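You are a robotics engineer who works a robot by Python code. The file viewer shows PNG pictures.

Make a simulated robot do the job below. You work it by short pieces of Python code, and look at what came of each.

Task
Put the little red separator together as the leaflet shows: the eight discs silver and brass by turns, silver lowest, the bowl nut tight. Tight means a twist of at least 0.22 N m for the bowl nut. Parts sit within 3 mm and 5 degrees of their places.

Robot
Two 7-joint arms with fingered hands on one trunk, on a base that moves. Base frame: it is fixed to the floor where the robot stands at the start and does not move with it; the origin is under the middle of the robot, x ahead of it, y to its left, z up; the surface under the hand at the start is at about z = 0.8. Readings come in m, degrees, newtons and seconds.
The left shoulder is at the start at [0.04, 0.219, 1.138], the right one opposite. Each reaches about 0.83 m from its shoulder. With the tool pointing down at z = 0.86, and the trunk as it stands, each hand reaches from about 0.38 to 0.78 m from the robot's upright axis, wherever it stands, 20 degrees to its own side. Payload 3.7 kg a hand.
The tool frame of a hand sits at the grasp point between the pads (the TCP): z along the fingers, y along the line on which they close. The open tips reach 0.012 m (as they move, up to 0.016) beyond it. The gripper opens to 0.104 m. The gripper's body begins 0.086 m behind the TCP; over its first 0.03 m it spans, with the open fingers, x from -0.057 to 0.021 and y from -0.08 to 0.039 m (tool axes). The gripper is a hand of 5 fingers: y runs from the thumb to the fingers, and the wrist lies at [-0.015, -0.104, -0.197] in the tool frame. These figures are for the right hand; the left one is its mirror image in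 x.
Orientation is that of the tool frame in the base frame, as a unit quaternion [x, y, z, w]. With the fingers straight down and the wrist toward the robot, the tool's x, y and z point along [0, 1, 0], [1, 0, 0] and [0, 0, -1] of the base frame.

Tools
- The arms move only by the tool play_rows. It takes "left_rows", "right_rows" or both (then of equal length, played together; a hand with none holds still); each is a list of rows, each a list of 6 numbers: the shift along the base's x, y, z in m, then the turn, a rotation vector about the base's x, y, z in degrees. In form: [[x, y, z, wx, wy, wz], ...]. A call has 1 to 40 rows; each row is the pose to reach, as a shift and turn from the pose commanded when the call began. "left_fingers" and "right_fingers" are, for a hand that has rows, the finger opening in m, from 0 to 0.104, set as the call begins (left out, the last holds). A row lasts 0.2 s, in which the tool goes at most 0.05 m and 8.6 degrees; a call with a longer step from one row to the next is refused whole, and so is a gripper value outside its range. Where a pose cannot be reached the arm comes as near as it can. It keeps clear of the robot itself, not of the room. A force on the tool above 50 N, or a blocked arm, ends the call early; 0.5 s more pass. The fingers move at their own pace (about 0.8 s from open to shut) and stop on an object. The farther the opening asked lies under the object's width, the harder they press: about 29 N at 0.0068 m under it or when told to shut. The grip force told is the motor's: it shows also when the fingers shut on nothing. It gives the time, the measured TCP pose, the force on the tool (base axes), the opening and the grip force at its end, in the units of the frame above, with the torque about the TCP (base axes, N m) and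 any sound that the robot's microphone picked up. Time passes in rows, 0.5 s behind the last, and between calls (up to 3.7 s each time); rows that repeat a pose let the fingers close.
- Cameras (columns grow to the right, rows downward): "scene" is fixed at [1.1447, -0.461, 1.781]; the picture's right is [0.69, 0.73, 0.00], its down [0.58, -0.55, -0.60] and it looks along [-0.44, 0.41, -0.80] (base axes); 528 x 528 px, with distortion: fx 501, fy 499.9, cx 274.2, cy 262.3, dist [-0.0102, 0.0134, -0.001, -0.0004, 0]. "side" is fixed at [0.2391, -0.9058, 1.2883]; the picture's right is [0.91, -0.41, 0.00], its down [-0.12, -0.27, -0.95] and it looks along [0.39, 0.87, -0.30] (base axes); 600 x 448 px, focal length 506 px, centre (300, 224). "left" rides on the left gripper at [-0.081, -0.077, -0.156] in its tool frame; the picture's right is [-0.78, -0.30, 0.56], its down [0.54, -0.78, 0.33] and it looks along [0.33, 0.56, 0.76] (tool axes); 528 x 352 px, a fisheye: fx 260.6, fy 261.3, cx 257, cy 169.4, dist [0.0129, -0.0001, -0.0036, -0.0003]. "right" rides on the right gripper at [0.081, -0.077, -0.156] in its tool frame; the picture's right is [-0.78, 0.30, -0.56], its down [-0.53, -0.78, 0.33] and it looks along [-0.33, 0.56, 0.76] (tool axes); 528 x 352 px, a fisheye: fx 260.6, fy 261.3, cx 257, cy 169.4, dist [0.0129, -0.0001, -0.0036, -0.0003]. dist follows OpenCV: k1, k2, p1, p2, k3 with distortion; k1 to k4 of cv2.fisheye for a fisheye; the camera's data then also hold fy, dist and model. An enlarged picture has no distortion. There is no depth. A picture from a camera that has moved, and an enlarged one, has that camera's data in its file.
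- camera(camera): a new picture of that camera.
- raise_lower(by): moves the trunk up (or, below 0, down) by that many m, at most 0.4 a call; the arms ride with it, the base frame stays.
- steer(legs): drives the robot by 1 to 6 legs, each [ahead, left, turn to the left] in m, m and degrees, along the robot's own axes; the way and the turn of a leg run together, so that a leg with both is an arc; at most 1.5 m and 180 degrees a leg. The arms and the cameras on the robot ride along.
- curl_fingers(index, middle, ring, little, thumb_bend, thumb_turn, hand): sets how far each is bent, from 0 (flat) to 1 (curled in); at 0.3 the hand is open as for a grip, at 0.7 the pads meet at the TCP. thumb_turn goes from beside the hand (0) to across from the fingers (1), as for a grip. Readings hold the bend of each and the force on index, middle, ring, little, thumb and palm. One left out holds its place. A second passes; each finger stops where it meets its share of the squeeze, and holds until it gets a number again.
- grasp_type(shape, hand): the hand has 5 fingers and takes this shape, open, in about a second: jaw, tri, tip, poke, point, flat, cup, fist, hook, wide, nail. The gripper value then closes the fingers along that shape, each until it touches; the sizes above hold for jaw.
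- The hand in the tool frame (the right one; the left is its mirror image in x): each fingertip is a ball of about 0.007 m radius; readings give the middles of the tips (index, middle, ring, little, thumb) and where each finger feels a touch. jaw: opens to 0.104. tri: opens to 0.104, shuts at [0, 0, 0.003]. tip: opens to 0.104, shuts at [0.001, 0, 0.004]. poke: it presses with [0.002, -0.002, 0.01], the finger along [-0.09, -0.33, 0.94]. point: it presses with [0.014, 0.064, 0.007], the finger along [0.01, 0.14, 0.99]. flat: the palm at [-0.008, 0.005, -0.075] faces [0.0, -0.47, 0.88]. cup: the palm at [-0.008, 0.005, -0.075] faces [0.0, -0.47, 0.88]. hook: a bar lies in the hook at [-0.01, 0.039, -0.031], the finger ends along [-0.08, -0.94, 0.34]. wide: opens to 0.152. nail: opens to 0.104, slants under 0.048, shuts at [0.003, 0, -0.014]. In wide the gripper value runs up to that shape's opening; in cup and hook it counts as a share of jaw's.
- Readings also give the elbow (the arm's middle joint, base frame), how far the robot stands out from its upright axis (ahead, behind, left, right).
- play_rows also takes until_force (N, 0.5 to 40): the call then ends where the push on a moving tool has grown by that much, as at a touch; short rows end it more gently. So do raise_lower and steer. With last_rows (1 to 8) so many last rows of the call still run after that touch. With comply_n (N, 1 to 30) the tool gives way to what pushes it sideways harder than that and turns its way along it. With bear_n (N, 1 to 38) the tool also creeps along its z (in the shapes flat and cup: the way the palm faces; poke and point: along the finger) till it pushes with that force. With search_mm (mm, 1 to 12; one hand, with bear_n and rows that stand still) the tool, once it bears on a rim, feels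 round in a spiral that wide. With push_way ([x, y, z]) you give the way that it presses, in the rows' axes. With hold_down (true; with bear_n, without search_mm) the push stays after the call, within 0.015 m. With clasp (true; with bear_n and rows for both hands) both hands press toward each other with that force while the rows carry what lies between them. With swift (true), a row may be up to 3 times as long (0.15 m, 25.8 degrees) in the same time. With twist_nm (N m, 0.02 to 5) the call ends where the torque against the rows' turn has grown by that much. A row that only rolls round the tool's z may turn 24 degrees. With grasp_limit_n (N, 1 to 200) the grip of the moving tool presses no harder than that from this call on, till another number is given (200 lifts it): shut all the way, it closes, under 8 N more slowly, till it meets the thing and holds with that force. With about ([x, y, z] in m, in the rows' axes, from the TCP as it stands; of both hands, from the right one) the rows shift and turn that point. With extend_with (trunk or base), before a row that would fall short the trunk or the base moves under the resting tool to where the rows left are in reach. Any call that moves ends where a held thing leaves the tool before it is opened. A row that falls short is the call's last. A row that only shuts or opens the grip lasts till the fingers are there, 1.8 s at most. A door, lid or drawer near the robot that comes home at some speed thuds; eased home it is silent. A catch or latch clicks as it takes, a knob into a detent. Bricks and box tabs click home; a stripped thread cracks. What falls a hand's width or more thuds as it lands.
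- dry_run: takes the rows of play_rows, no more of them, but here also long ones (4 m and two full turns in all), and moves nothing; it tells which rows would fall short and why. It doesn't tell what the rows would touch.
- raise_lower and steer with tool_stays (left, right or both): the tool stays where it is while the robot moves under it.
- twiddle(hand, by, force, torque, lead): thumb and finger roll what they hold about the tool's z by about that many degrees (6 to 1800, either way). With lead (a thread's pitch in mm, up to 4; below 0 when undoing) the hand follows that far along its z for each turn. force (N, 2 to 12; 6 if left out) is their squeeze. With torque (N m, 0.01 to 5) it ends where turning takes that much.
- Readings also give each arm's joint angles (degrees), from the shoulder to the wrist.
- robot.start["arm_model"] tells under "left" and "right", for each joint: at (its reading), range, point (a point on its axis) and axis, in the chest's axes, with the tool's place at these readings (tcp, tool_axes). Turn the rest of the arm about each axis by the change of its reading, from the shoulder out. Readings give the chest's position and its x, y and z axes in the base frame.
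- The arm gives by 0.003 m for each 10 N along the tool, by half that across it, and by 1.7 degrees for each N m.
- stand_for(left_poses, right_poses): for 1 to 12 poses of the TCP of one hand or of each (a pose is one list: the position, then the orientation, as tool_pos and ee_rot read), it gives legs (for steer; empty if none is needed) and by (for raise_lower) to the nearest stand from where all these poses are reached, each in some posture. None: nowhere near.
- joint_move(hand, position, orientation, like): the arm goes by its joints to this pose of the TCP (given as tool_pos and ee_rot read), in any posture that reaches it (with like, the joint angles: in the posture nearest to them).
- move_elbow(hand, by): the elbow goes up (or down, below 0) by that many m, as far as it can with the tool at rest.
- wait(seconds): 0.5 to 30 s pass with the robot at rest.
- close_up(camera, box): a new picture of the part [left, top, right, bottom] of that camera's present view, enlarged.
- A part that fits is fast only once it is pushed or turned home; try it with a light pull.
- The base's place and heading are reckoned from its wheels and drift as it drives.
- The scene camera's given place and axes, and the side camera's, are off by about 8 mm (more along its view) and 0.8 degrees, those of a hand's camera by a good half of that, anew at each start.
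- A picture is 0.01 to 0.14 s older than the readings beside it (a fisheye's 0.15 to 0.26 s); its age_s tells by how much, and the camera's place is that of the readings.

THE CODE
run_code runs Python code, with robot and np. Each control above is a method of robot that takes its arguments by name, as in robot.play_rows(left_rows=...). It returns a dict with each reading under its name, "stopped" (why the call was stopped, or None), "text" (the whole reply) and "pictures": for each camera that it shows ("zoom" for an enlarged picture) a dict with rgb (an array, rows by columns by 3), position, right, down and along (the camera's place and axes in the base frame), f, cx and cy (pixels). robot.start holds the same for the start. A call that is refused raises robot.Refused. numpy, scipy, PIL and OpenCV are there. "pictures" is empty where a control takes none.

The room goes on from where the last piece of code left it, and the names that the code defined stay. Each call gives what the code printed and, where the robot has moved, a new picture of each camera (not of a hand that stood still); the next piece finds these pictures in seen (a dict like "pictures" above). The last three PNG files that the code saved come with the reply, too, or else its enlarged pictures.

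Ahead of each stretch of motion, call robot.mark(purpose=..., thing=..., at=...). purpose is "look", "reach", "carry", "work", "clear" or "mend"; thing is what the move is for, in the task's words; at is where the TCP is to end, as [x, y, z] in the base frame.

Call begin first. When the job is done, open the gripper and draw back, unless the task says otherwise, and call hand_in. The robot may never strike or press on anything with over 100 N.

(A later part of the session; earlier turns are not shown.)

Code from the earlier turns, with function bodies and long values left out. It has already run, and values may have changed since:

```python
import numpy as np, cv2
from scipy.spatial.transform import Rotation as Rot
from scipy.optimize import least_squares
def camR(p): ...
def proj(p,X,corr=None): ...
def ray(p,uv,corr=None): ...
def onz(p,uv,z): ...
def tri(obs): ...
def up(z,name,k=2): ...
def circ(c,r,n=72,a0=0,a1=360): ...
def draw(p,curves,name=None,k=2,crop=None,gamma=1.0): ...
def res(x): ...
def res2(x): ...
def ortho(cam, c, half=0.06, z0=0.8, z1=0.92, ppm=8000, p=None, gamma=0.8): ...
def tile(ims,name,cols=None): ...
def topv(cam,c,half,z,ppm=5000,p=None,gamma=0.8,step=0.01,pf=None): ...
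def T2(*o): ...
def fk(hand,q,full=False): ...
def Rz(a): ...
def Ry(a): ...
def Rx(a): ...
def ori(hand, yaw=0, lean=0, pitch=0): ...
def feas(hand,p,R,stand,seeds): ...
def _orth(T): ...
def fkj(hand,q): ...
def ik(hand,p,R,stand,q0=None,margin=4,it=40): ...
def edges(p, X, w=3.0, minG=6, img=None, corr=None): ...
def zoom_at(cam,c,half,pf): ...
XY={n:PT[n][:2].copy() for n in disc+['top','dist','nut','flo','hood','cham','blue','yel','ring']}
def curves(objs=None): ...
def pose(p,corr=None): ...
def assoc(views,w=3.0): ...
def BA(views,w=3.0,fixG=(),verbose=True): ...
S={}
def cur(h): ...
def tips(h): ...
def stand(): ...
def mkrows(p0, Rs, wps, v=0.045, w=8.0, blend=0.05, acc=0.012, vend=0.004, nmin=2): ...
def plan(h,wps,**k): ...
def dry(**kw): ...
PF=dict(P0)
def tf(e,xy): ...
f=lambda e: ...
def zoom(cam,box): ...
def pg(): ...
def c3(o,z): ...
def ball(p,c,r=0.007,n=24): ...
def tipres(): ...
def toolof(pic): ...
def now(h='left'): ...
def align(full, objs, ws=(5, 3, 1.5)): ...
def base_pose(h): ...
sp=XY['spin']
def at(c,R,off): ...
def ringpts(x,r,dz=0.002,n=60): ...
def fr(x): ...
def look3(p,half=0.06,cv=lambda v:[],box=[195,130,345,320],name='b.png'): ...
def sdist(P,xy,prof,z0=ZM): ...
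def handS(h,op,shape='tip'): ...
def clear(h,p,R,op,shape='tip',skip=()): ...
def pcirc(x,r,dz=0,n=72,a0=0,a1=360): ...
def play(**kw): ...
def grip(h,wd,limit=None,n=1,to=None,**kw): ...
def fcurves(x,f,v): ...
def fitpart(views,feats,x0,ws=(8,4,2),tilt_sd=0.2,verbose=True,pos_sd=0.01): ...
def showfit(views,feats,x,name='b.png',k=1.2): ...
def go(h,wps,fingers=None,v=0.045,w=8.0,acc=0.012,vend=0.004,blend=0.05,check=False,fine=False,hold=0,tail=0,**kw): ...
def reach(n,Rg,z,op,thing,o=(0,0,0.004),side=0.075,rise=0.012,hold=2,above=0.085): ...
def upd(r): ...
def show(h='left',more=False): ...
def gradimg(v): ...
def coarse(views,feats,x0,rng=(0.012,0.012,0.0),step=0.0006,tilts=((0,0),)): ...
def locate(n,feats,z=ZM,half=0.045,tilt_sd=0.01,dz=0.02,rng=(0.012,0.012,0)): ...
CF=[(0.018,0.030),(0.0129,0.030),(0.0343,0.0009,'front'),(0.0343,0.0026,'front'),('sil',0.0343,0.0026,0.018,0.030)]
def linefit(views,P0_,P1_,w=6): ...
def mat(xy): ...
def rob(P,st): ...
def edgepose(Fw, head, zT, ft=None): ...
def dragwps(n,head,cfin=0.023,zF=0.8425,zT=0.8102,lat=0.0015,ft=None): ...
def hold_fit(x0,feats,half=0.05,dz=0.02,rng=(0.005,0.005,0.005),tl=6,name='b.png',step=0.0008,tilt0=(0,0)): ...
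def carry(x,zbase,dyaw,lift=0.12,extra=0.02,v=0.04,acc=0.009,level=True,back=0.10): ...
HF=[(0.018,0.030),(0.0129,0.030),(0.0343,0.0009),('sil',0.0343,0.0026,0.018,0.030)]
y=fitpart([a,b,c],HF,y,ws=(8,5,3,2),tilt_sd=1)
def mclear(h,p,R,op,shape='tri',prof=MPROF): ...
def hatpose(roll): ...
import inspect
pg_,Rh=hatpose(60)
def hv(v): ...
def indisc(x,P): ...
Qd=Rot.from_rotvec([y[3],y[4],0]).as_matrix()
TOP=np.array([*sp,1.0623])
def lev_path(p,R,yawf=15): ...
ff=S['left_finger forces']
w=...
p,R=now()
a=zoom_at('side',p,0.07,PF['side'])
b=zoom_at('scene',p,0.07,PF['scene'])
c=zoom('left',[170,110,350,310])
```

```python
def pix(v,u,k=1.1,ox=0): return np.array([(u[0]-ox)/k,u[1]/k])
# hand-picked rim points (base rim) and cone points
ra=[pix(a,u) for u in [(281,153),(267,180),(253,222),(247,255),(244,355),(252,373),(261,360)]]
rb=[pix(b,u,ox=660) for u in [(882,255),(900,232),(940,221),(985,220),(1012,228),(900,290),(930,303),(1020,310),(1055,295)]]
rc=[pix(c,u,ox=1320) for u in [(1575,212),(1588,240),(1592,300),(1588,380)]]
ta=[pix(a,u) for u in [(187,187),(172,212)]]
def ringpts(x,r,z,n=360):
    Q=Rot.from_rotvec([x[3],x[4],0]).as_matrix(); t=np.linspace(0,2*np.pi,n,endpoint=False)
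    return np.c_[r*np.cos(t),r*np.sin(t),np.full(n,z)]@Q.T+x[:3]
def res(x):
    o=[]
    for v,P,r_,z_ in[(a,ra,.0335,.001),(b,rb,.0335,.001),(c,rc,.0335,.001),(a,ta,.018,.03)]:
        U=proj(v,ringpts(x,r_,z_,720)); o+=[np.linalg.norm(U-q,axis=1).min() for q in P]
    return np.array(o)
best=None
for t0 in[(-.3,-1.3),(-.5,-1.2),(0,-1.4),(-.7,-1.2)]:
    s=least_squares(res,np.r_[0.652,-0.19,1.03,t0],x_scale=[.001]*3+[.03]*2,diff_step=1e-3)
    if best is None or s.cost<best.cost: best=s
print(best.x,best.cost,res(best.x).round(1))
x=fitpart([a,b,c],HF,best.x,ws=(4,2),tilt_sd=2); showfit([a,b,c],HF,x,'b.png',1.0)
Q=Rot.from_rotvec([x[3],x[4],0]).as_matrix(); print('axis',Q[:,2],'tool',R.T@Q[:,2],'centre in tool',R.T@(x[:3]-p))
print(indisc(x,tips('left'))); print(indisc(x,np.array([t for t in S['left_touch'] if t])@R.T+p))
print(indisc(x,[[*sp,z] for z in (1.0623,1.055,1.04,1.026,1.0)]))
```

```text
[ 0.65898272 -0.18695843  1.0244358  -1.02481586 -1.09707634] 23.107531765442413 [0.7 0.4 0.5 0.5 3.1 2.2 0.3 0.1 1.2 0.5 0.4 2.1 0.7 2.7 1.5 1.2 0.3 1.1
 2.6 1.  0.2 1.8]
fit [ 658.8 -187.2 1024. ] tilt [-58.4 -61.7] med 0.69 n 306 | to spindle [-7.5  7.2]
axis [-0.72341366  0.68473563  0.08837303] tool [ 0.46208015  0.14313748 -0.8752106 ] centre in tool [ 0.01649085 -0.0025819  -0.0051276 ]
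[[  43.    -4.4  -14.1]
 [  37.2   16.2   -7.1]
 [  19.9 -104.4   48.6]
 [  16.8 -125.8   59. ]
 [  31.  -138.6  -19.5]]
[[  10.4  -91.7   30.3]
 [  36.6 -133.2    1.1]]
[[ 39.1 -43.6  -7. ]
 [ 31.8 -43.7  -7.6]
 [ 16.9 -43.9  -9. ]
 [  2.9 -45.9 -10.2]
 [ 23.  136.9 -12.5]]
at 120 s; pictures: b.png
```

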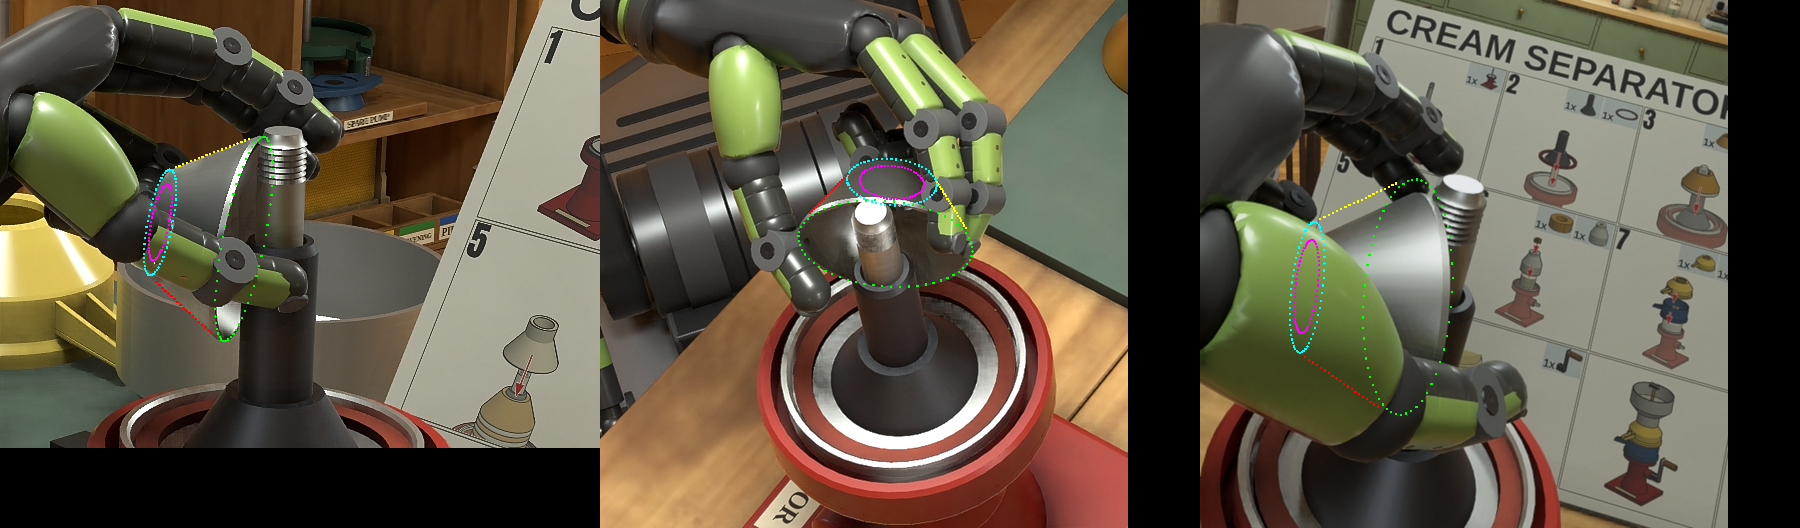

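```python
r=upd(robot.wait(seconds=0.5)); now(); show('left',True)
p,R=now()
a=zoom_at('side',x[:3],0.05,PF['side']); b=zoom_at('scene',x[:3],0.055,PF['scene']); c=zoom('left',[200,160,300,280])
tile([draw(v,[],k=1.1,gamma=0.6) for v in(a,b,c)],'a.png')
```

```text
t 120.0 stop None left pos [ 0.6673 -0.1972  1.0357] F [-0.1, -0.5, -0.5] Fmean [-0.1, -0.02, -0.08] M [-0.02, -0.02, -0.01] w 0.0449 g 1.8 ff [0.0, 2.0, 2.7, 0.0, 2.2, 0.1] q [52, -1, -70, 84, -40, -104, 130] touch [None, [0.0108, 0.0279, -0.0012], [0.027, 0.0098, -0.0359], None, [0.0042, -0.032, -0.0198]]
  tips [[-0.0085, 0.028, 0.0039], [0.0083, 0.03, 0.0038], [0.0252, -0.0056, -0.0623], [0.0354, -0.0079, -0.0674], [-0.0009, -0.0296, 0.0029]] bend [0.54, 0.52, 0.99, 1.0, 0.53, 1.0] R [[-0.158, 0.534, 0.83], [0.608, 0.715, -0.344], [-0.778, 0.45, -0.438]] elbow [0.4485, 0.0981, 1.0184] chest [0.1092, 0.0189, 1.2099]
at 120 s; pictures: scene, left, side, a.png
```

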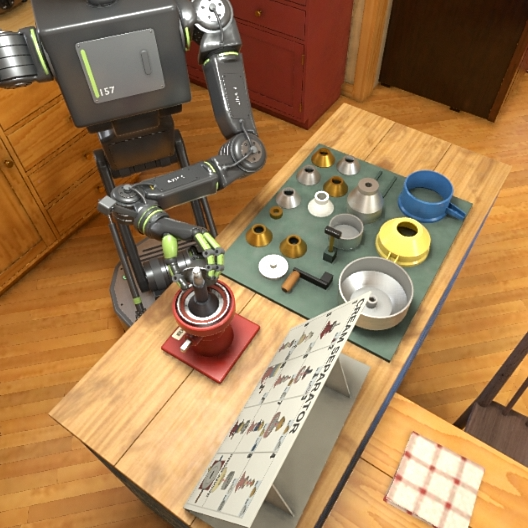

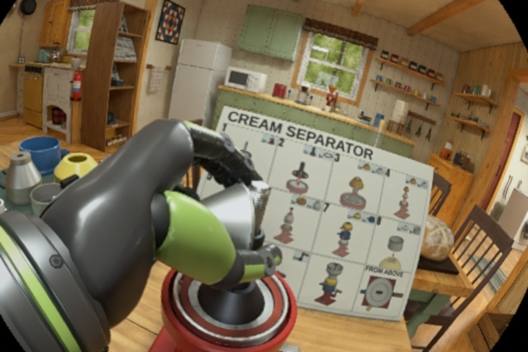

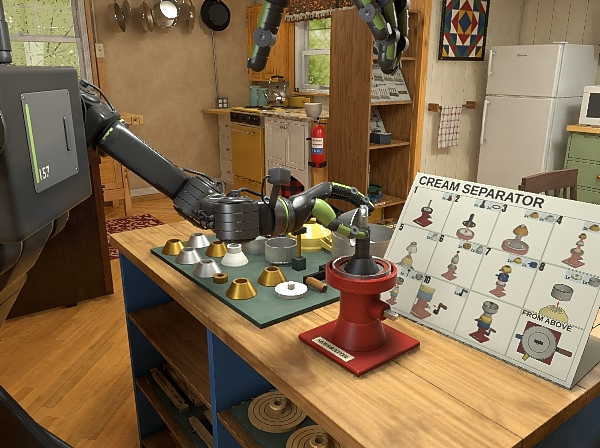

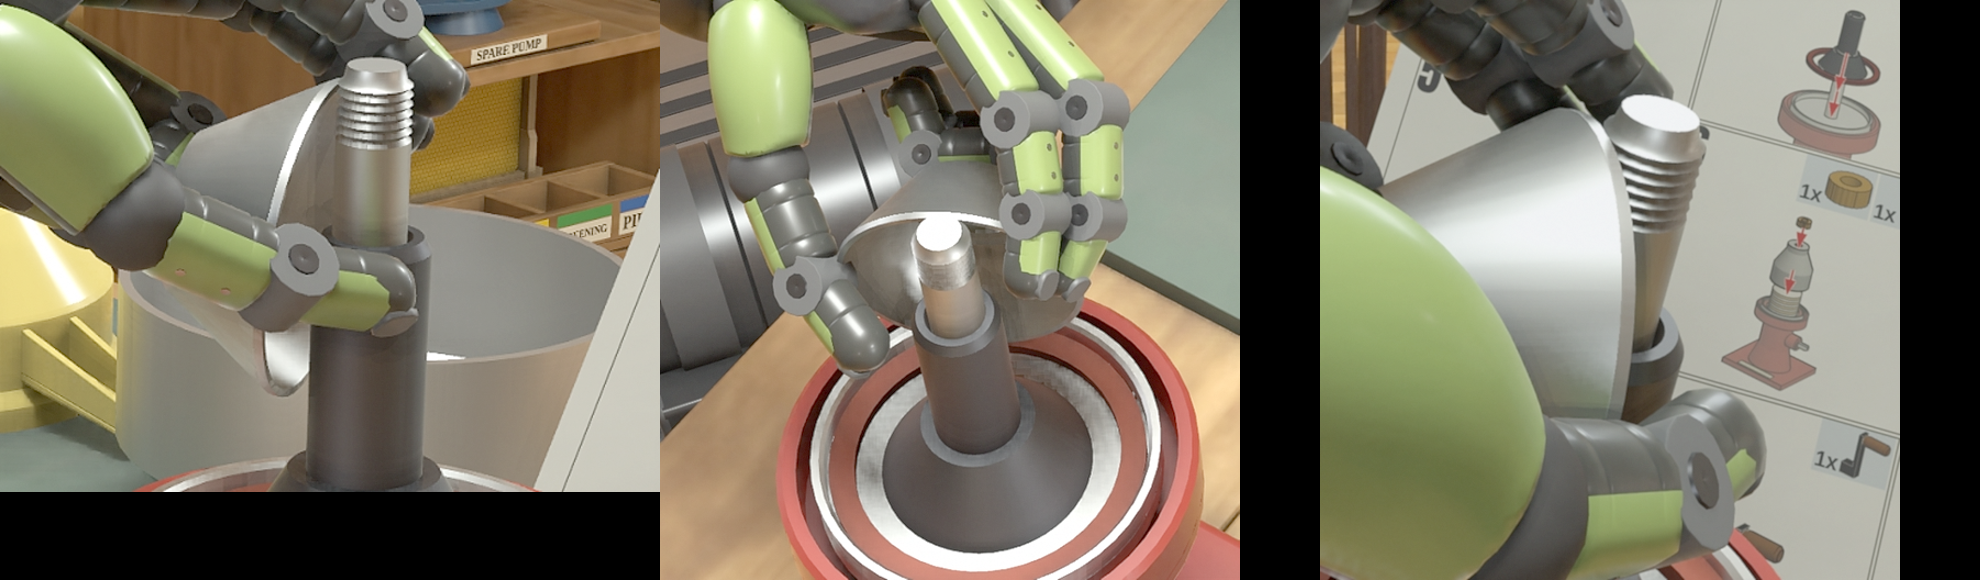

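```python
ra=[pix(a,u) for u in [(333,88),(306,120),(285,170),(272,220),(265,365),(274,388),(288,393),(303,378)]]
rb=[pix(b,u,ox=660) for u in [(840,258),(862,230),(900,218),(960,215),(995,224),(850,295),(900,335),(1005,342),(1050,336),(1075,318)]]
rc=[pix(c,u,ox=1320) for u in [(1578,110),(1605,140),(1624,210),(1629,300),(1620,410)]]
ta=[pix(a,u) for u in [(197,134),(181,165)]]
tb=[pix(b,u,ox=660) for u in [(930,163),(960,155),(990,157)]]
def res(x):
    o=[]
    for v,P,r_,z_ in[(a,ra,.0338,.001),(b,rb,.0338,.001),(c,rc,.0338,.001),(a,ta,.018,.03),(b,tb,.018,.03)]:
        U=proj(v,ringpts(x,r_,z_,1440)); o+=[np.linalg.norm(U-q,axis=1).min() for q in P]
    return np.array(o)
best=None
for t0 in[(-1,-1.1),(-.8,-1.2),(-1.1,-1.0)]:
    s=least_squares(res,np.r_[0.658,-0.187,1.024,t0],x_scale=[.001]*3+[.03]*2,diff_step=1e-4)
    if best is None or s.cost<best.cost: best=s
print(best.x,best.cost,res(best.x).round(1))
x=fitpart([a,b,c],HF,best.x,ws=(4,2),tilt_sd=2); showfit([a,b,c],HF,x,'b.png',1.0)
Q=Rot.from_rotvec([x[3],x[4],0]).as_matrix(); print('axis',Q[:,2],'tool',R.T@Q[:,2],'centre in tool',R.T@(x[:3]-p))
print(indisc(x,tips('left'))); print(indisc(x,np.array([t for t in S['left_touch'] if t])@R.T+p))
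print(indisc(x,[[*sp,z] for z in (1.0623,1.055,1.04,1.026,1.0)]))
```

```text
[ 0.65854288 -0.18813177  1.02378027 -1.1036768  -1.02425652] 111.85981020887485 [3.1 1.3 2.9 3.1 2.4 2.7 0.7 3.5 2.6 0.3 0.  2.7 1.1 0.1 6.6 1.  3.1 3.
 2.8 0.2 0.1 1.  3.8 2.6 4.7 0.5 3.4 5.1]
fit [ 658.7 -188.1 1023.4] tilt [-61.8 -58.9] med 0.6 n 286 | to spindle [-7.6  6.4]
axis [-0.68783879  0.72143447  0.08006313] tool [ 0.48538815  0.18467207 -0.85457274] centre in tool [ 0.01652547 -0.00360313 -0.00484797]
[[  38.9   -9.4  -13.8]
 [  35.3   12.5   -5.2]
 [  24.  -102.7   52.9]
 [  21.6 -120.6   61.8]
 [  25.4 -136.3  -19.9]]
[[ 3.22e+01  1.16e+01 -1.00e-01]
 [ 9.50e+00 -2.35e+01  3.41e+01]
 [ 3.43e+01 -1.31e+02  1.60e+00]]
[[ 39.6 -44.8  -6.7]
 [ 32.3 -44.4  -7.3]
 [ 17.4 -42.7  -8.5]
 [  3.6 -28.4  -9.6]
 [ 22.5 130.8 -11.7]]
at 120 s; pictures: b.png
```

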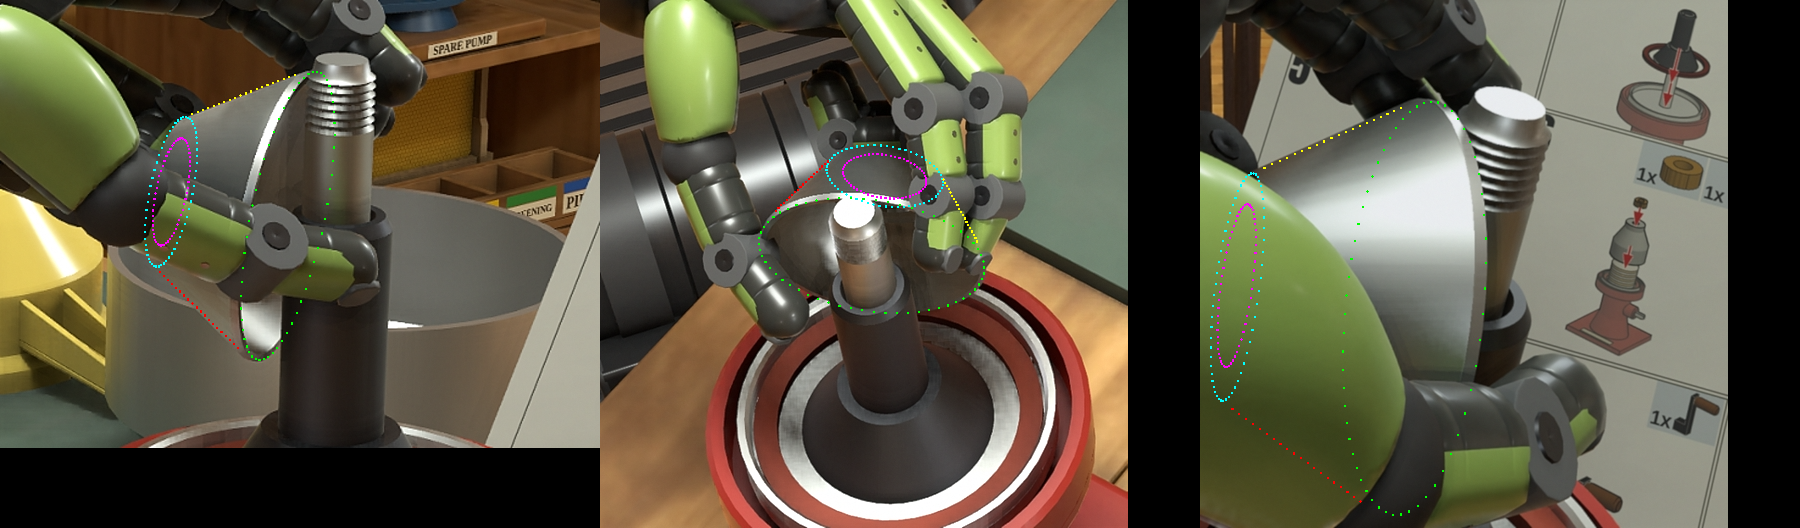

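```python
xd=x.copy(); Qd=Rot.from_rotvec([xd[3],xd[4],0]).as_matrix()
p,R=now(); off=R.T@(xd[:3]-p); Rd=R.T@Qd
l0=Qd.T@(TOP-xd[:3]); u=np.r_[l0[:2]/np.linalg.norm(l0[:2]),0]
def lev2(dy):
    Rf=Rz(dy)@Qd.T@R; w=[]
    for s,a_,b_ in [(0.0,0.0385,-0.0125),(0.12,0.018,-0.012),(0.5,0.006,-0.004),(1,0.0,0.006)]:
        Ri=Rz(dy*s)@Rot.from_rotvec(-np.r_[xd[3:5],0]*s).as_matrix()@R; c_=TOP-Ri@Rd@(u*a_+[0,0,b_]); w.append((c_-Ri@off,Ri,0.005))
    return w,Rf
for dy in(0,-15,-30,-45,-60):
    w,Rf=lev2(dy); t=robot.dry_run(left_rows=mkrows(p,R,w,v=0.012,w=7,acc=0.005))['text']
    q=ik('left',w[-1][0],Rf,stand(),np.array(S['left_joint angles']))
    print(dy,t[:120].split('\n')[0],Rf.round(2).tolist(),np.round(q[0]),q[1],q[2])
print([ (j['range']) for j in robot.start['arm_model']['left']['joints']] if 'joints' in robot.start['arm_model']['left'] else robot.start['arm_model']['left'].keys())
```

```text
0 left hand would fall short: row 13, 14, 15 (row 13: joint 2 at its end (1 is at the shoulder); short by 0.002 m and 5.0  [[-0.34, 0.94, 0.01], [0.8, 0.29, 0.52], [0.49, 0.18, -0.85]] [  89.  -19.  -90.   33.   39. -109.   73.] 0.023351781535707543 4.617251839825587
-15 every row is in reach [[-0.13, 0.98, 0.14], [0.87, 0.04, 0.5], [0.49, 0.18, -0.85]] [  89.  -19.  -90.   36.   35. -104.   65.] 0.0017036901585212926 0.34281183435823626
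-30 every row is in reach [[0.1, 0.96, 0.27], [0.87, -0.22, 0.45], [0.49, 0.18, -0.85]] [  76.  -11.  -68.   58.    8. -106.   49.] 0.0001520077660248815 0.01358439603201235
-45 every row is in reach [[0.32, 0.87, 0.37], [0.81, -0.46, 0.36], [0.49, 0.18, -0.85]] [  76.   -2.  -71.   74.   14. -100.   44.] 0.00012590514643728655 0.015137761684229622
-60 every row is in reach [[0.52, 0.72, 0.45], [0.7, -0.67, 0.25], [0.49, 0.18, -0.85]] [ 77.   7. -75.  85.  22. -91.  40.] 1.7526841849542933e-06 0.0
dict_keys(['at', 'range', 'point', 'axis', 'slides', 'tcp', 'tool_axes'])
at 120 s; pictures: scene, side
```

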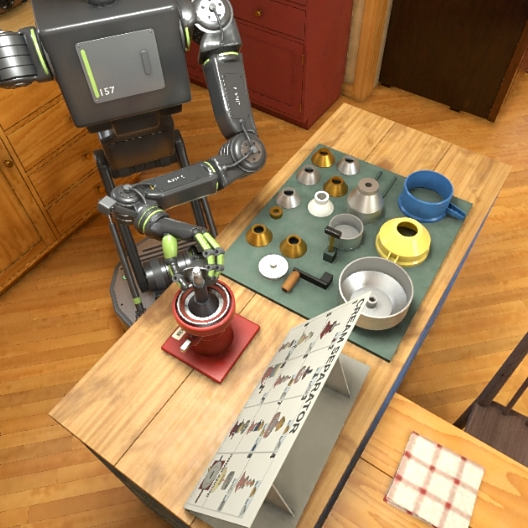

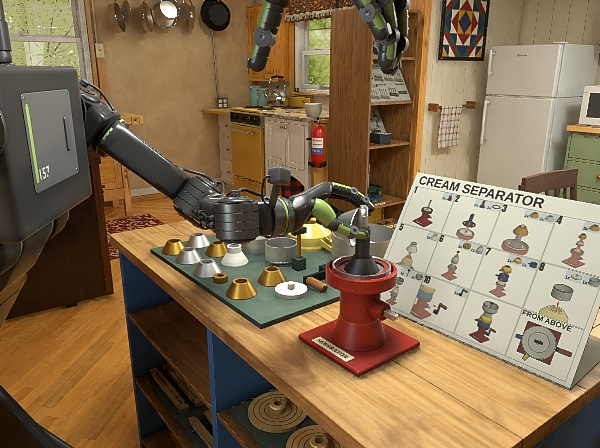

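```python
w,Rf=lev2(-40)
robot.mark(purpose='mend',thing='silver disc onto the spindle',at=w[-1][0].tolist())
go('left',w,v=0.012,w=7,acc=0.004,check=True,fine=True)
p,R=now(); x0=np.r_[p+R@off,0,0]; show('left',True)
x=hold_fit(x0,HF,tl=6)
```

```text
>> heard: thud
go n=17 err [-1.8  1.7 -0.8] [ 0.  -0.4  0.1] | t 123.9 stop None left pos [ 0.6652 -0.2061  1.044 ] F [-0.2, -1.5, 0.0] Fmean None M [0.0, -0.01, 0.01] w 0.0487 g 0.0 ff [0.1, 0.0, 0.0, 0.0, 0.1, 0.0] q [83, -3, -82, 70, 24, -101, 54] 
t 123.9 stop None left pos [ 0.6652 -0.2061  1.044 ] F [-0.2, -1.5, 0.0] Fmean None M [0.0, -0.01, 0.01] w 0.0487 g 0.0 ff [0.1, 0.0, 0.0, 0.0, 0.1, 0.0] q [83, -3, -82, 70, 24, -101, 54] 
  tips [[-0.0091, 0.0322, 0.0044], [0.0076, 0.0323, 0.0042], [0.0249, -0.007, -0.0558], [0.0362, -0.0077, -0.0614], [-0.0009, -0.0326, 0.0026]] bend [0.51, 0.51, 0.95, 0.96, 0.51, 1.0] R [[0.248, 0.906, 0.344], [0.838, -0.379, 0.394], [0.487, 0.19, -0.852]] elbow [0.5025, 0.0658, 1.1747] chest [0.1087, 0.0187, 1.2113]
fit [ 662.1 -198.6 1051.4] tilt [5.4 6.8] med 0.76 n 238 | to spindle [-4.2 -4.2]
at 124 s; pictures: scene, left, side, b.png
```

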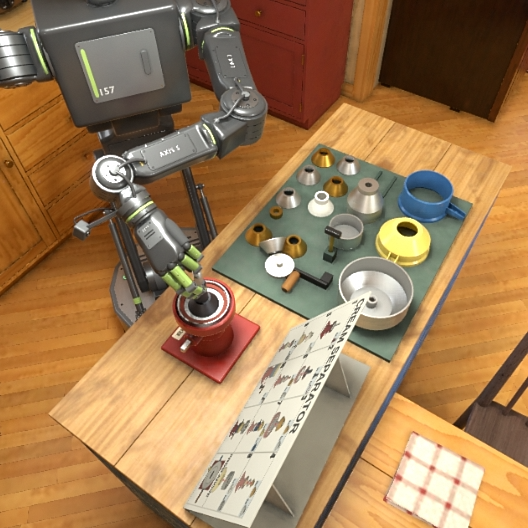

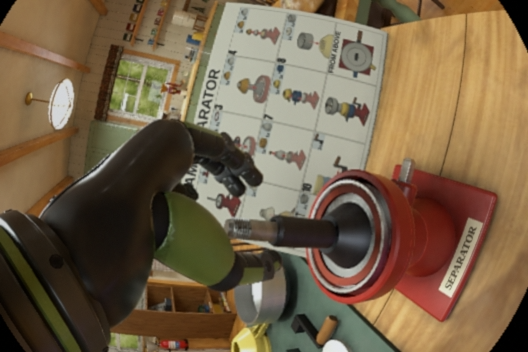

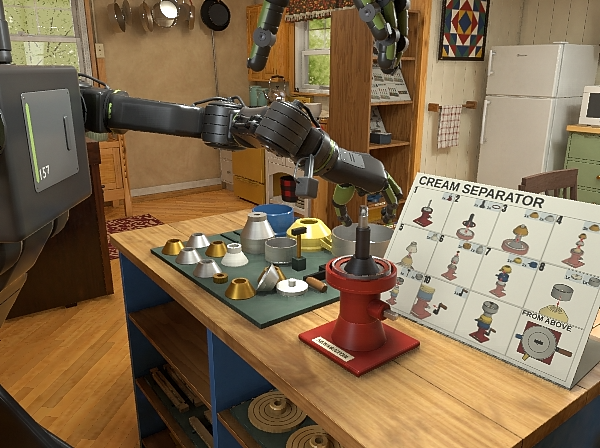

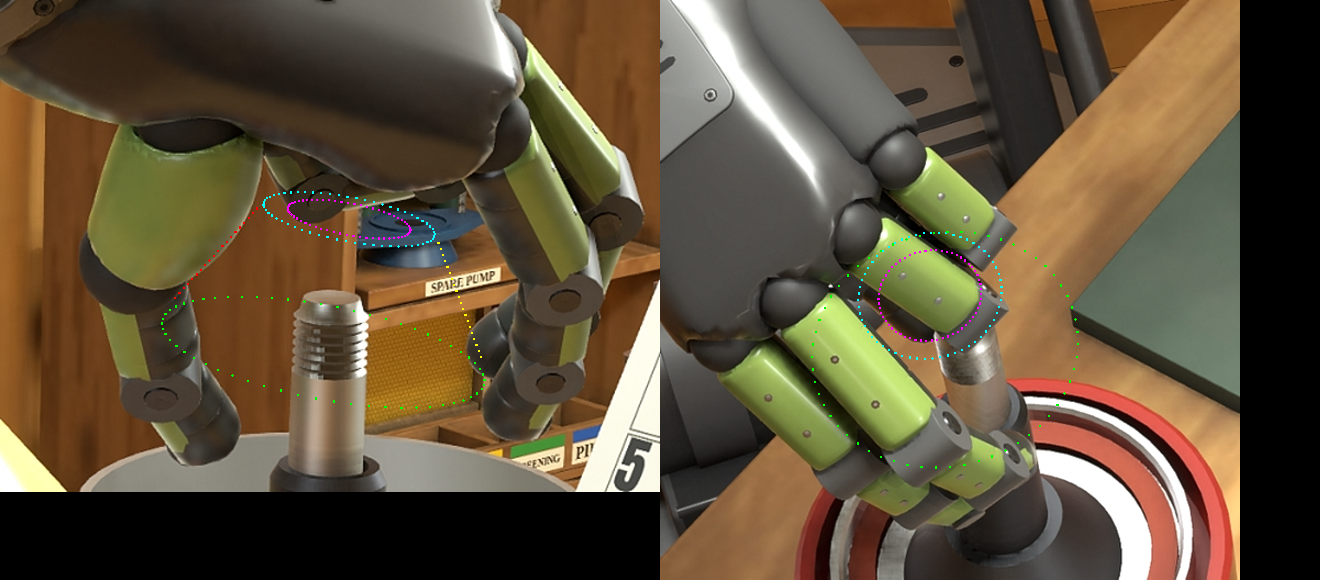

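```python
c0=np.array([0.585,0.07,0.83])
a=zoom_at('side',c0,0.09,PF['side']); b=zoom_at('scene',c0,0.1,PF['scene'])
tile([draw(v,[],k=1.5) for v in(a,b)],'a.png')
```

```text
at 124 s; pictures: a.png
```

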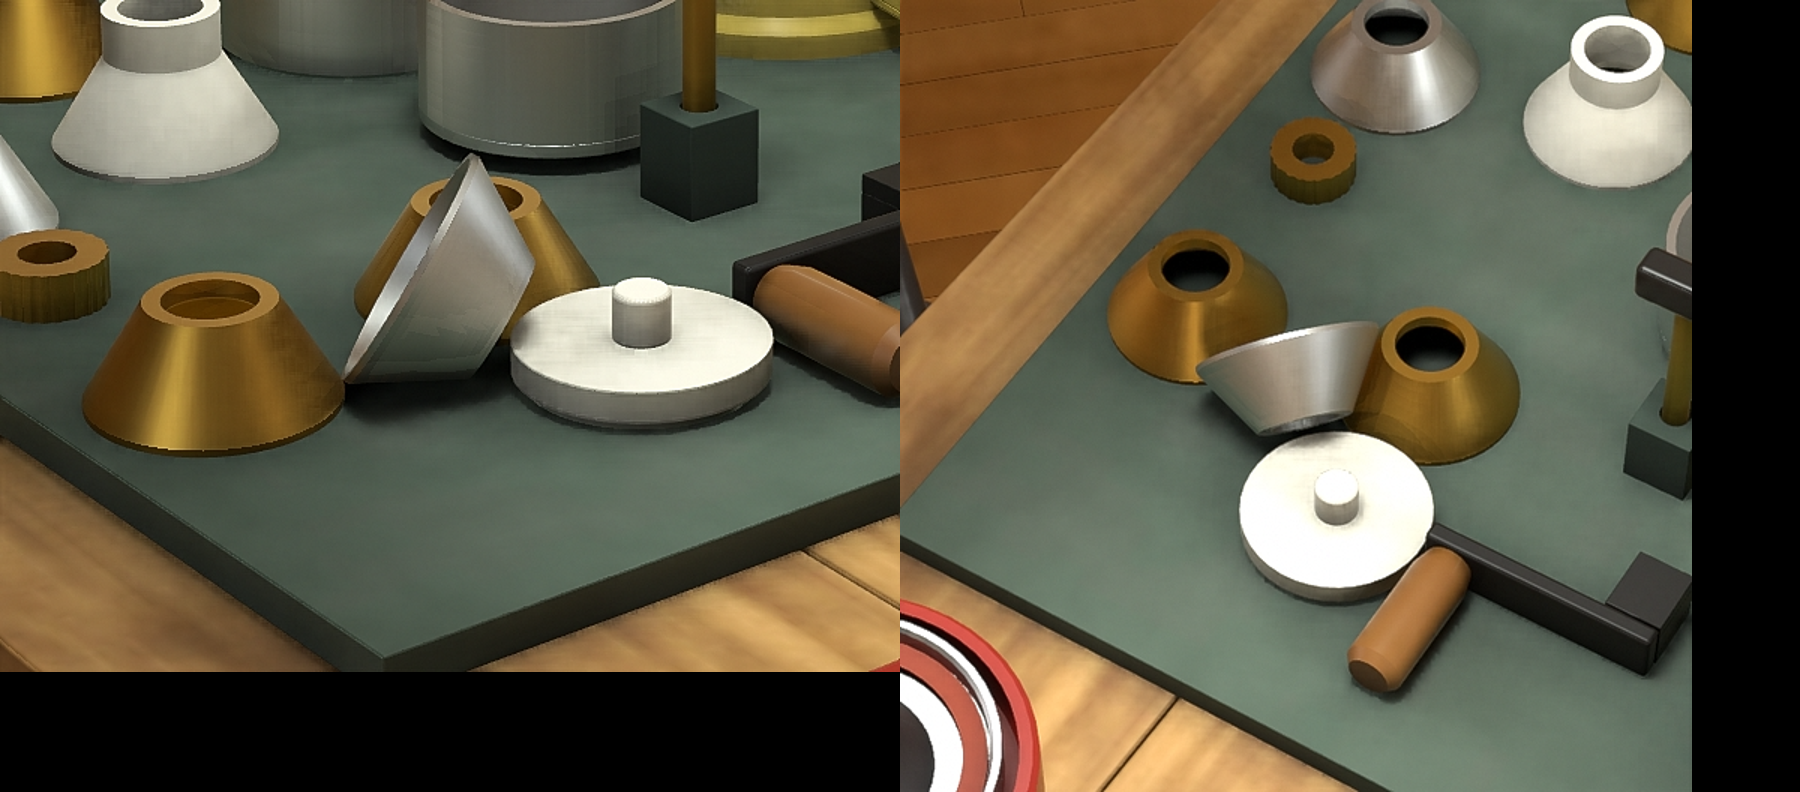

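```python
RNG=np.array(robot.start['arm_model']['left']['range']); print(RNG.tolist())
def margin(q): return np.minimum(q-RNG[:,0],RNG[:,1]-q)
ZD=0.8417
def wallpose(c,yaw,pitch=23,rm=0.017,dz=-0.0035,mid=np.array([0,-0.0012,0.0037])):
    R=ori('left',yaw,0,pitch); u=Rz(yaw)@[1,0,0]
    return np.array(c)+u*rm+[0,0,dz]-R@mid,R
q0=np.array(S['left_joint angles'])
for n in ['d5','d6','d3','d7','d2','d4','d1','spin']:
    out=[]
    for yaw in (-120,-100,-80,-60,-40,-20,0):
        c=c3(n,ZD) if n!='spin' else np.array([*sp,1.081])
        p_,R_=wallpose(c,yaw); q,ep,er,_=ik('left',p_,R_,stand(),q0)
        cl=clear('left',p_,R_,0.012,'tri',skip=(n,'d8')) if n!='spin' else ''
        out.append('%d:%s m%d(j%d) %s'%(yaw,'ok' if ep<0.001 and er<0.5 else 'NO',margin(q).min(),margin(q).argmin()+1,str(cl)[:22]))
    print(n,' | '.join(out))
```

```text
[[-66.0, 170.0], [-23.0, 147.0], [-147.0, 147.0], [2.0, 144.0], [-164.0, 164.0], [-115.0, 115.0], [-172.0, 172.0]]
d5 -120:ok m13(j5) [('mat', 14), ('nut',  | -100:ok m41(j4) [('mat', 14), ('nut',  | -80:ok m32(j4) [('mat', 14), ('nut',  | -60:ok m4(j3) [('mat', 14), ('nut',  | -40:ok m15(j4) [('mat', 14), ('nut',  | -20:ok m8(j4) [('mat', 14), ('nut',  | 0:ok m5(j4) [('mat', 14), ('top', 
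d6 -120:ok m25(j5) [('mat', 14), ('tap',  | -100:ok m6(j3) [('mat', 14), ('flo',  | -80:ok m30(j4) [('mat', 14), ('flo',  | -60:ok m21(j4) [('mat', 14), ('flo',  | -40:ok m15(j4) [('mat', 14), ('flo',  | -20:ok m12(j4) [('mat', 14), ('d7', 3 | 0:ok m13(j6) [('mat', 14), ('d7', 3
d3 -120:ok m10(j5) [('mat', 14), ('d5', 4 | -100:ok m37(j1) [('mat', 14), ('d5', 4 | -80:ok m42(j4) [('mat', 14), ('d5', 4 | -60:ok m5(j3) [('mat', 14), ('d4', 4 | -40:ok m4(j7) [('mat', 14), ('d4', 3 | -20:ok m16(j4) [('mat', 14), ('d4', 2 | 0:ok m9(j4) [('mat', 14), ('d4', 2
d7 -120:ok m23(j5) [('tap', -7), ('mat',  | -100:ok m9(j3) [('tap', 8), ('mat', 1 | -80:ok m4(j3) [('mat', 14), ('tap',  | -60:ok m37(j4) [('mat', 14), ('tap',  | -40:ok m28(j4) [('mat', 14), ('tap',  | -20:ok m23(j4) [('mat', 14), ('tap',  | 0:ok m22(j4) [('mat', 14), ('tap', 
d2 -120:ok m4(j5) [('mat', 14), ('d1', 2 | -100:ok m27(j6) [('mat', 14), ('d4', 3 | -80:ok m42(j6) [('mat', 14), ('d4', 3 | -60:ok m11(j3) [('mat', 14), ('d4', 3 | -40:ok m10(j3) [('mat', 14), ('d4', 4 | -20:NO m4(j7) [('mat', 14), ('d1', 4 | 0:ok m16(j7) [('mat', 14), ('d1', 4
d4 -120:ok m6(j5) [('mat', 14), ('hood', | -100:ok m36(j6) [('mat', 14), ('top',  | -80:ok m53(j2) [('mat', 14), ('hood', | -60:ok m8(j3) [('mat', 14), ('hood', | -40:ok m4(j3) [('mat', 14), ('hood', | -20:ok m21(j7) [('mat', 14), ('hood', | 0:ok m18(j4) [('mat', 14), ('hood',
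d1 -120:ok m8(j3) [('mat', 14), ('d3', 2 | -100:ok m40(j6) [('mat', 14), ('d3', 2 | -80:ok m44(j3) [('mat', 14), ('d3', 2 | -60:ok m9(j3) [('mat', 14), ('d3', 2 | -40:ok m4(j2) [('mat', 14), ('d2', 2 | -20:ok m5(j7) [('mat', 14), ('d2', 2 | 0:ok m14(j3) [('mat', 14), ('d2', 1
spin -120:ok m27(j4)  | -100:ok m43(j2)  | -80:ok m50(j2)  | -60:ok m50(j2)  | -40:ok m45(j2)  | -20:ok m29(j6)  | 0:ok m13(j6)
at 124 s; pictures: none, as the robot has not moved
```

```python
x5,vs=locate('d5',CF,rng=(0.004,0.004,0)); print(XY['d5'])
yawd=-65; ud=Rz(yawd)@[1,0,0]
pg_,Rg=wallpose(c3('d5',ZD),yawd); p,R=now()
hov=pg_-ud*0.009+[0,0,0.032]
robot.mark(purpose='reach',thing='silver disc',at=pg_.tolist())
go('left',[(p+[0,0.003,0.05],R,0.02),(np.array([0.585,-0.02,1.05]),ori('left',-48,10,20),0.1),(hov+[0.004,-0.01,0.05],Rg,0.04),(hov,Rg)],fingers=0.012,check=True,acc=0.016)
show('left',True)
a,b,c=look3(c3('d5',ZD)+[0,0,0.01],0.05,cv=lambda v:[circ(v,c3('d5',ZD),0.018),circ(v,c3('d5',ZD),0.0129)]+[ball(v,t) for t in tips('left')[[0,1,4]]],box=[220,160,330,270])
```

```text
fit [483.6 218.1 811.8] tilt [ 0.  -0.1] med 0.42 n 441 | to spindle [-182.6  412.5]
[0.48355237 0.21814366]
go n=18 err [-1.8  5.3 -0.7] [-0.1  0.2  0.1] | t 128.5 stop None left pos [0.485  0.2165 0.8734] F [0.1, 0.5, -0.1] Fmean None M [-0.04, 0.02, 0.0] w 0.0117 g 0.0 ff [0.1, 0.0, 0.0, 0.0, 0.1, 0.0] q [24, 103, -83, 123, 46, 24, 10] 
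t 128.5 stop None left pos [0.485  0.2165 0.8734] F [0.1, 0.5, -0.1] Fmean None M [-0.04, 0.02, 0.0] w 0.0117 g 0.0 ff [0.1, 0.0, 0.0, 0.0, 0.1, 0.0] q [24, 103, -83, 123, 46, 24, 10] 
  tips [[-0.0096, 0.0131, 0.0038], [0.008, 0.013, 0.0041], [0.025, -0.0067, -0.055], [0.0362, -0.0077, -0.0614], [-0.0005, -0.0146, 0.003]] bend [0.65, 0.66, 0.95, 0.96, 0.66, 1.0] R [[0.906, 0.392, 0.163], [0.424, -0.833, -0.356], [-0.004, 0.391, -0.92]] elbow [0.3201, 0.5105, 1.2581] chest [0.1081, 0.0218, 1.2098]
Traceback (most recent call last):
  File "code85", line 9, in <module>
    a,b,c=look3(c3('d5',ZD)+[0,0,0.01],0.05,cv=lambda v:[circ(v,c3('d5',ZD),0.018),circ(v,c3('d5',ZD),0.0129)]+[ball(v,t) for t in tips('left')[[0,1,4]]],box=[220,160,330,270])
          ~~~~~^^^^^^^^^^^^^^^^^^^^^^^^^^^^^^^^^^^^^^^^^^^^^^^^^^^^^^^^^^^^^^^^^^^^^^^^^^^^^^^^^^^^^^^^^^^^^^^^^^^^^^^^^^^^^^^^^^^^^^^^^^^^^^^^^^^^^^^^^^^^^^^^^^^^^^^^^^^^^^^^^
  File "code33", line 7, in look3
    ims=[draw(v,cv(v),k=k) for v,k in [(a,1.2),(b,1.2),(c,1.2)]]
                ~~^^^
  File "code85", line 9, in <lambda>
    a,b,c=look3(c3('d5',ZD)+[0,0,0.01],0.05,cv=lambda v:[circ(v,c3('d5',ZD),0.018),circ(v,c3('d5',ZD),0.0129)]+[ball(v,t) for t in tips('left')[[0,1,4]]],box=[220,160,330,270])
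                                                         ~~~~^^^^^^^^^^^^^^^^^^^^^
TypeError: 'float' object cannot be interpreted as an integer
at 129 s; pictures: scene, left, side, 479_zoom.png, 480_zoom.png, 481_zoom.png
```

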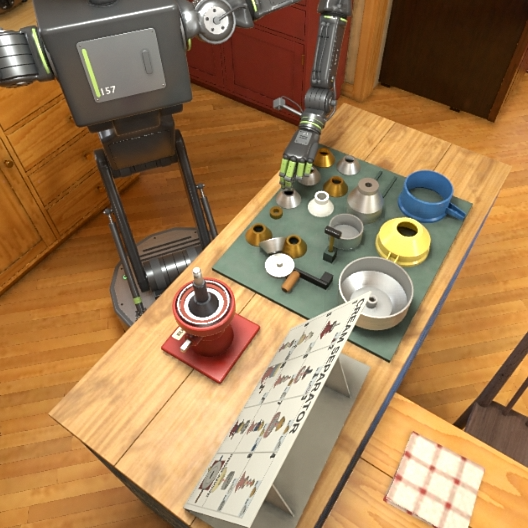

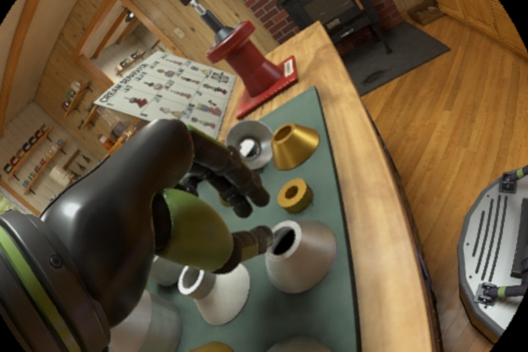

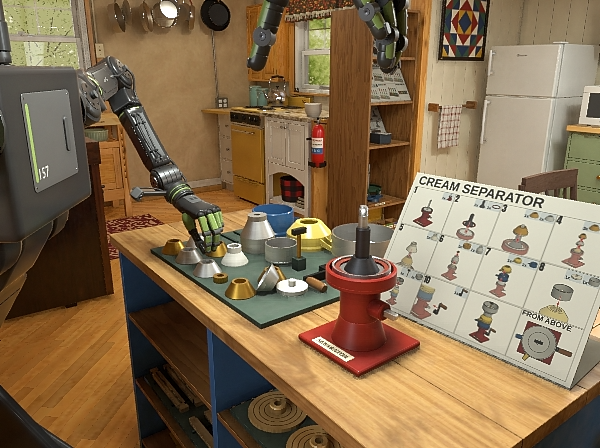

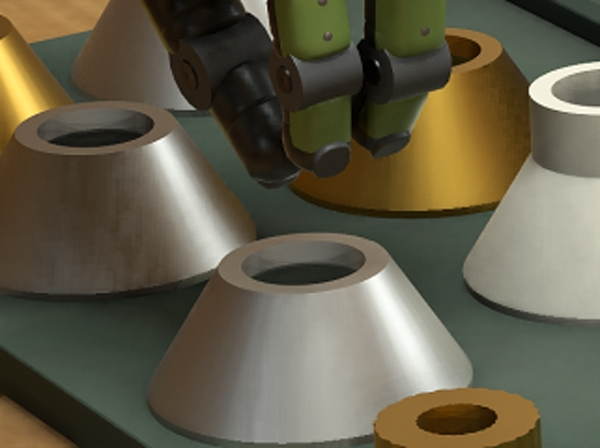

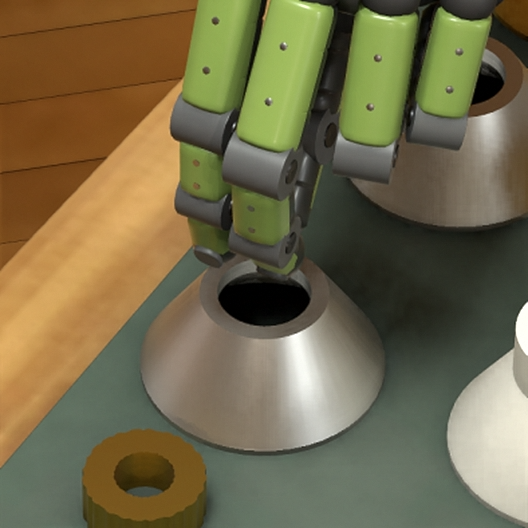

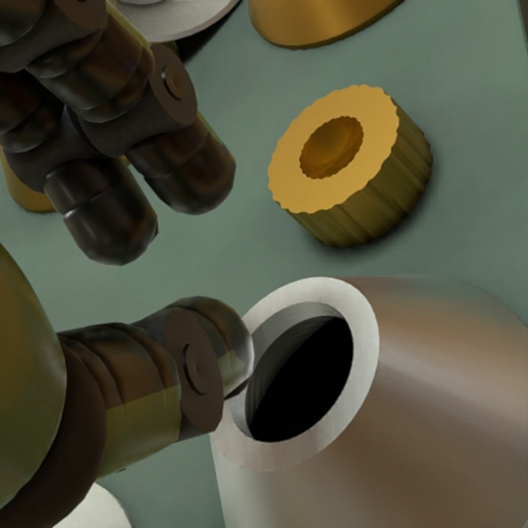

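```python
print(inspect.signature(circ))
def cvd(c):
    return lambda v:[ringpts(np.r_[c,0,0],r_,z_,60) for r_,z_ in[(.018,0),(.0129,0),(.0129,-.005)]]+[ball(v,t) for t in tips('left')[[0,1,4]]]
now(); print(cur('left')[0])
a,b,c=look3(c3('d5',ZD)+[0,0,0.01],0.04,cv=cvd(c3('d5',ZD)),box=[220,170,320,270])
```

```text
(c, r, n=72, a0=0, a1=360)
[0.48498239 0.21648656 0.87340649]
at 129 s; pictures: b.png
```

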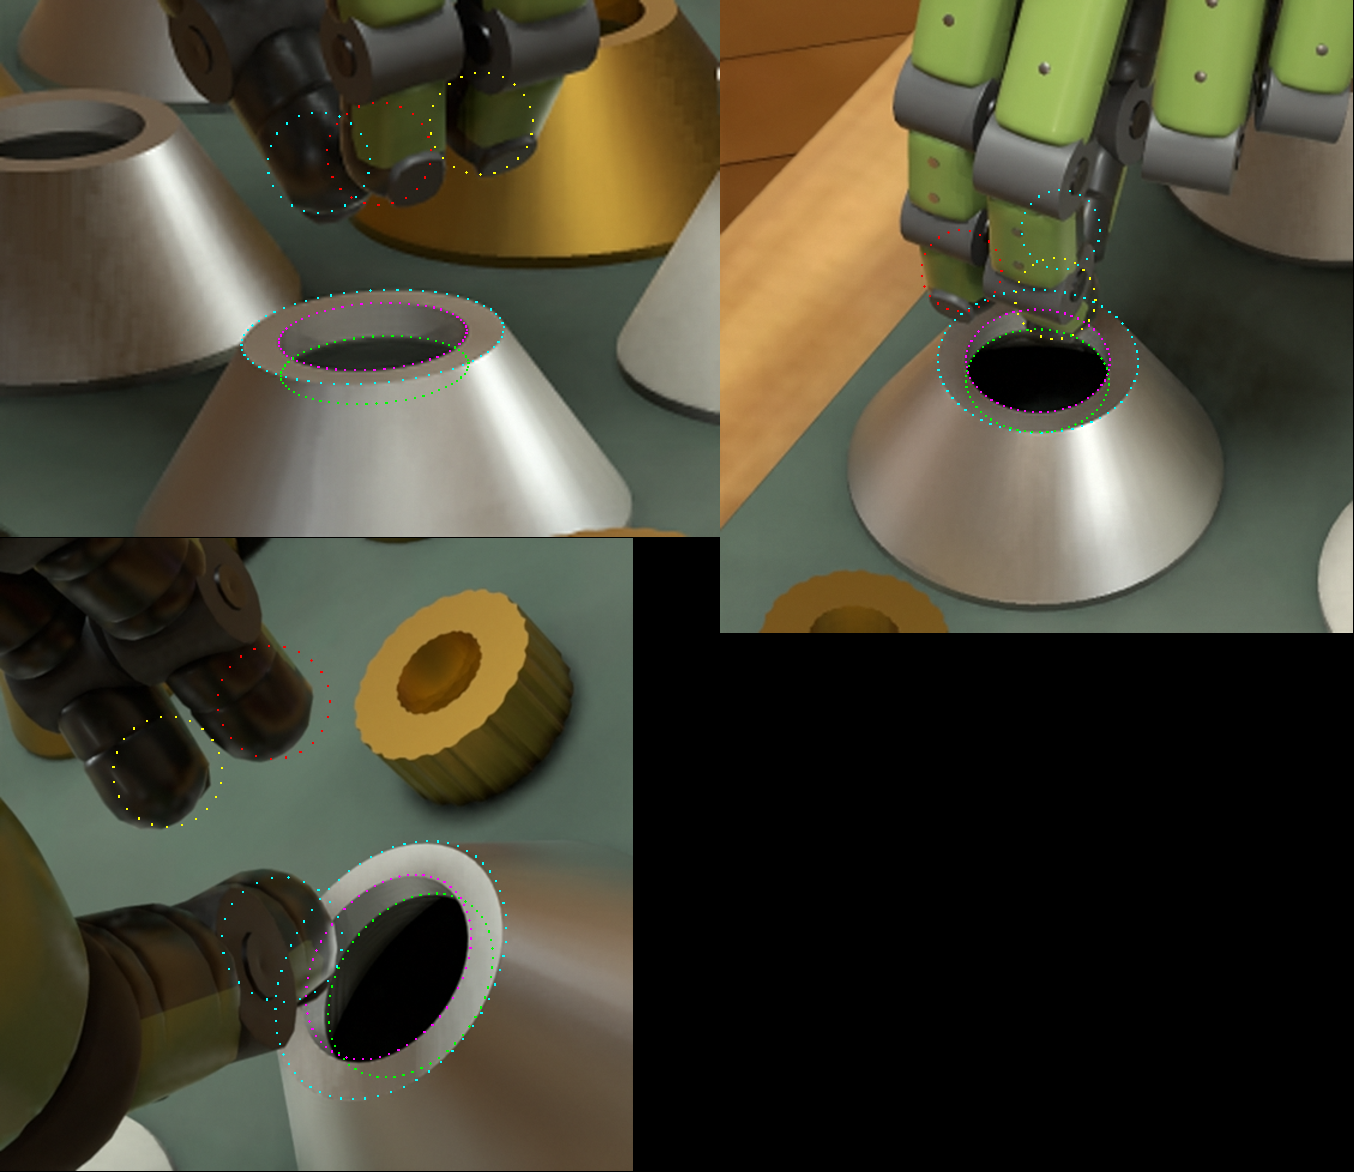

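```python
TT=np.array([-0.0005,-0.0146,0.003]); FF=np.array([-0.0005,0.013,0.004])
def tpose(c,yaw,r,z,R=None):
    R=ori('left',yaw,0,23) if R is None else R
    return np.array(c)+Rz(yaw)@[r,0,z]-R@TT,R
def rel(c,yaw):
    return ((tips('left')[[0,1,4]]-c)@Rz(yaw)*1e3).round(1).tolist()
cd=c3('d5',ZD); print(rel(cd,yawd))
go('left',[(*tpose(cd,yawd,-0.0015,0.004),0.006),tpose(cd,yawd,0.0048,-0.0084)],fine=True,v=0.012,acc=0.006,vend=0.003,until_force=3)
print(rel(cd,yawd))
a,b,c=look3(cd,0.04,cv=cvd(cd),box=[220,170,320,270])
```

```text
[[15.7, -9.0, 33.4], [15.7, 8.6, 33.0], [-10.2, 0.0, 23.2]]
go n=5 err [ 2.7 -3.4  1.8] [ 0.2 -0.   0. ] | t 130.5 stop None left pos [0.494  0.1995 0.8436] F [1.2, 0.1, -0.2] Fmean None M [-0.03, 0.0, 0.03] w 0.0117 g 0.1 ff [0.0, 0.1, 0.1, 0.0, 0.2, 0.0] q [26, 96, -84, 120, 50, 21, 4] 
[[34.9, -8.1, 3.4], [34.9, 9.5, 3.2], [9.0, 1.1, -6.6]]
at 130 s; pictures: scene, left, side, b.png
```

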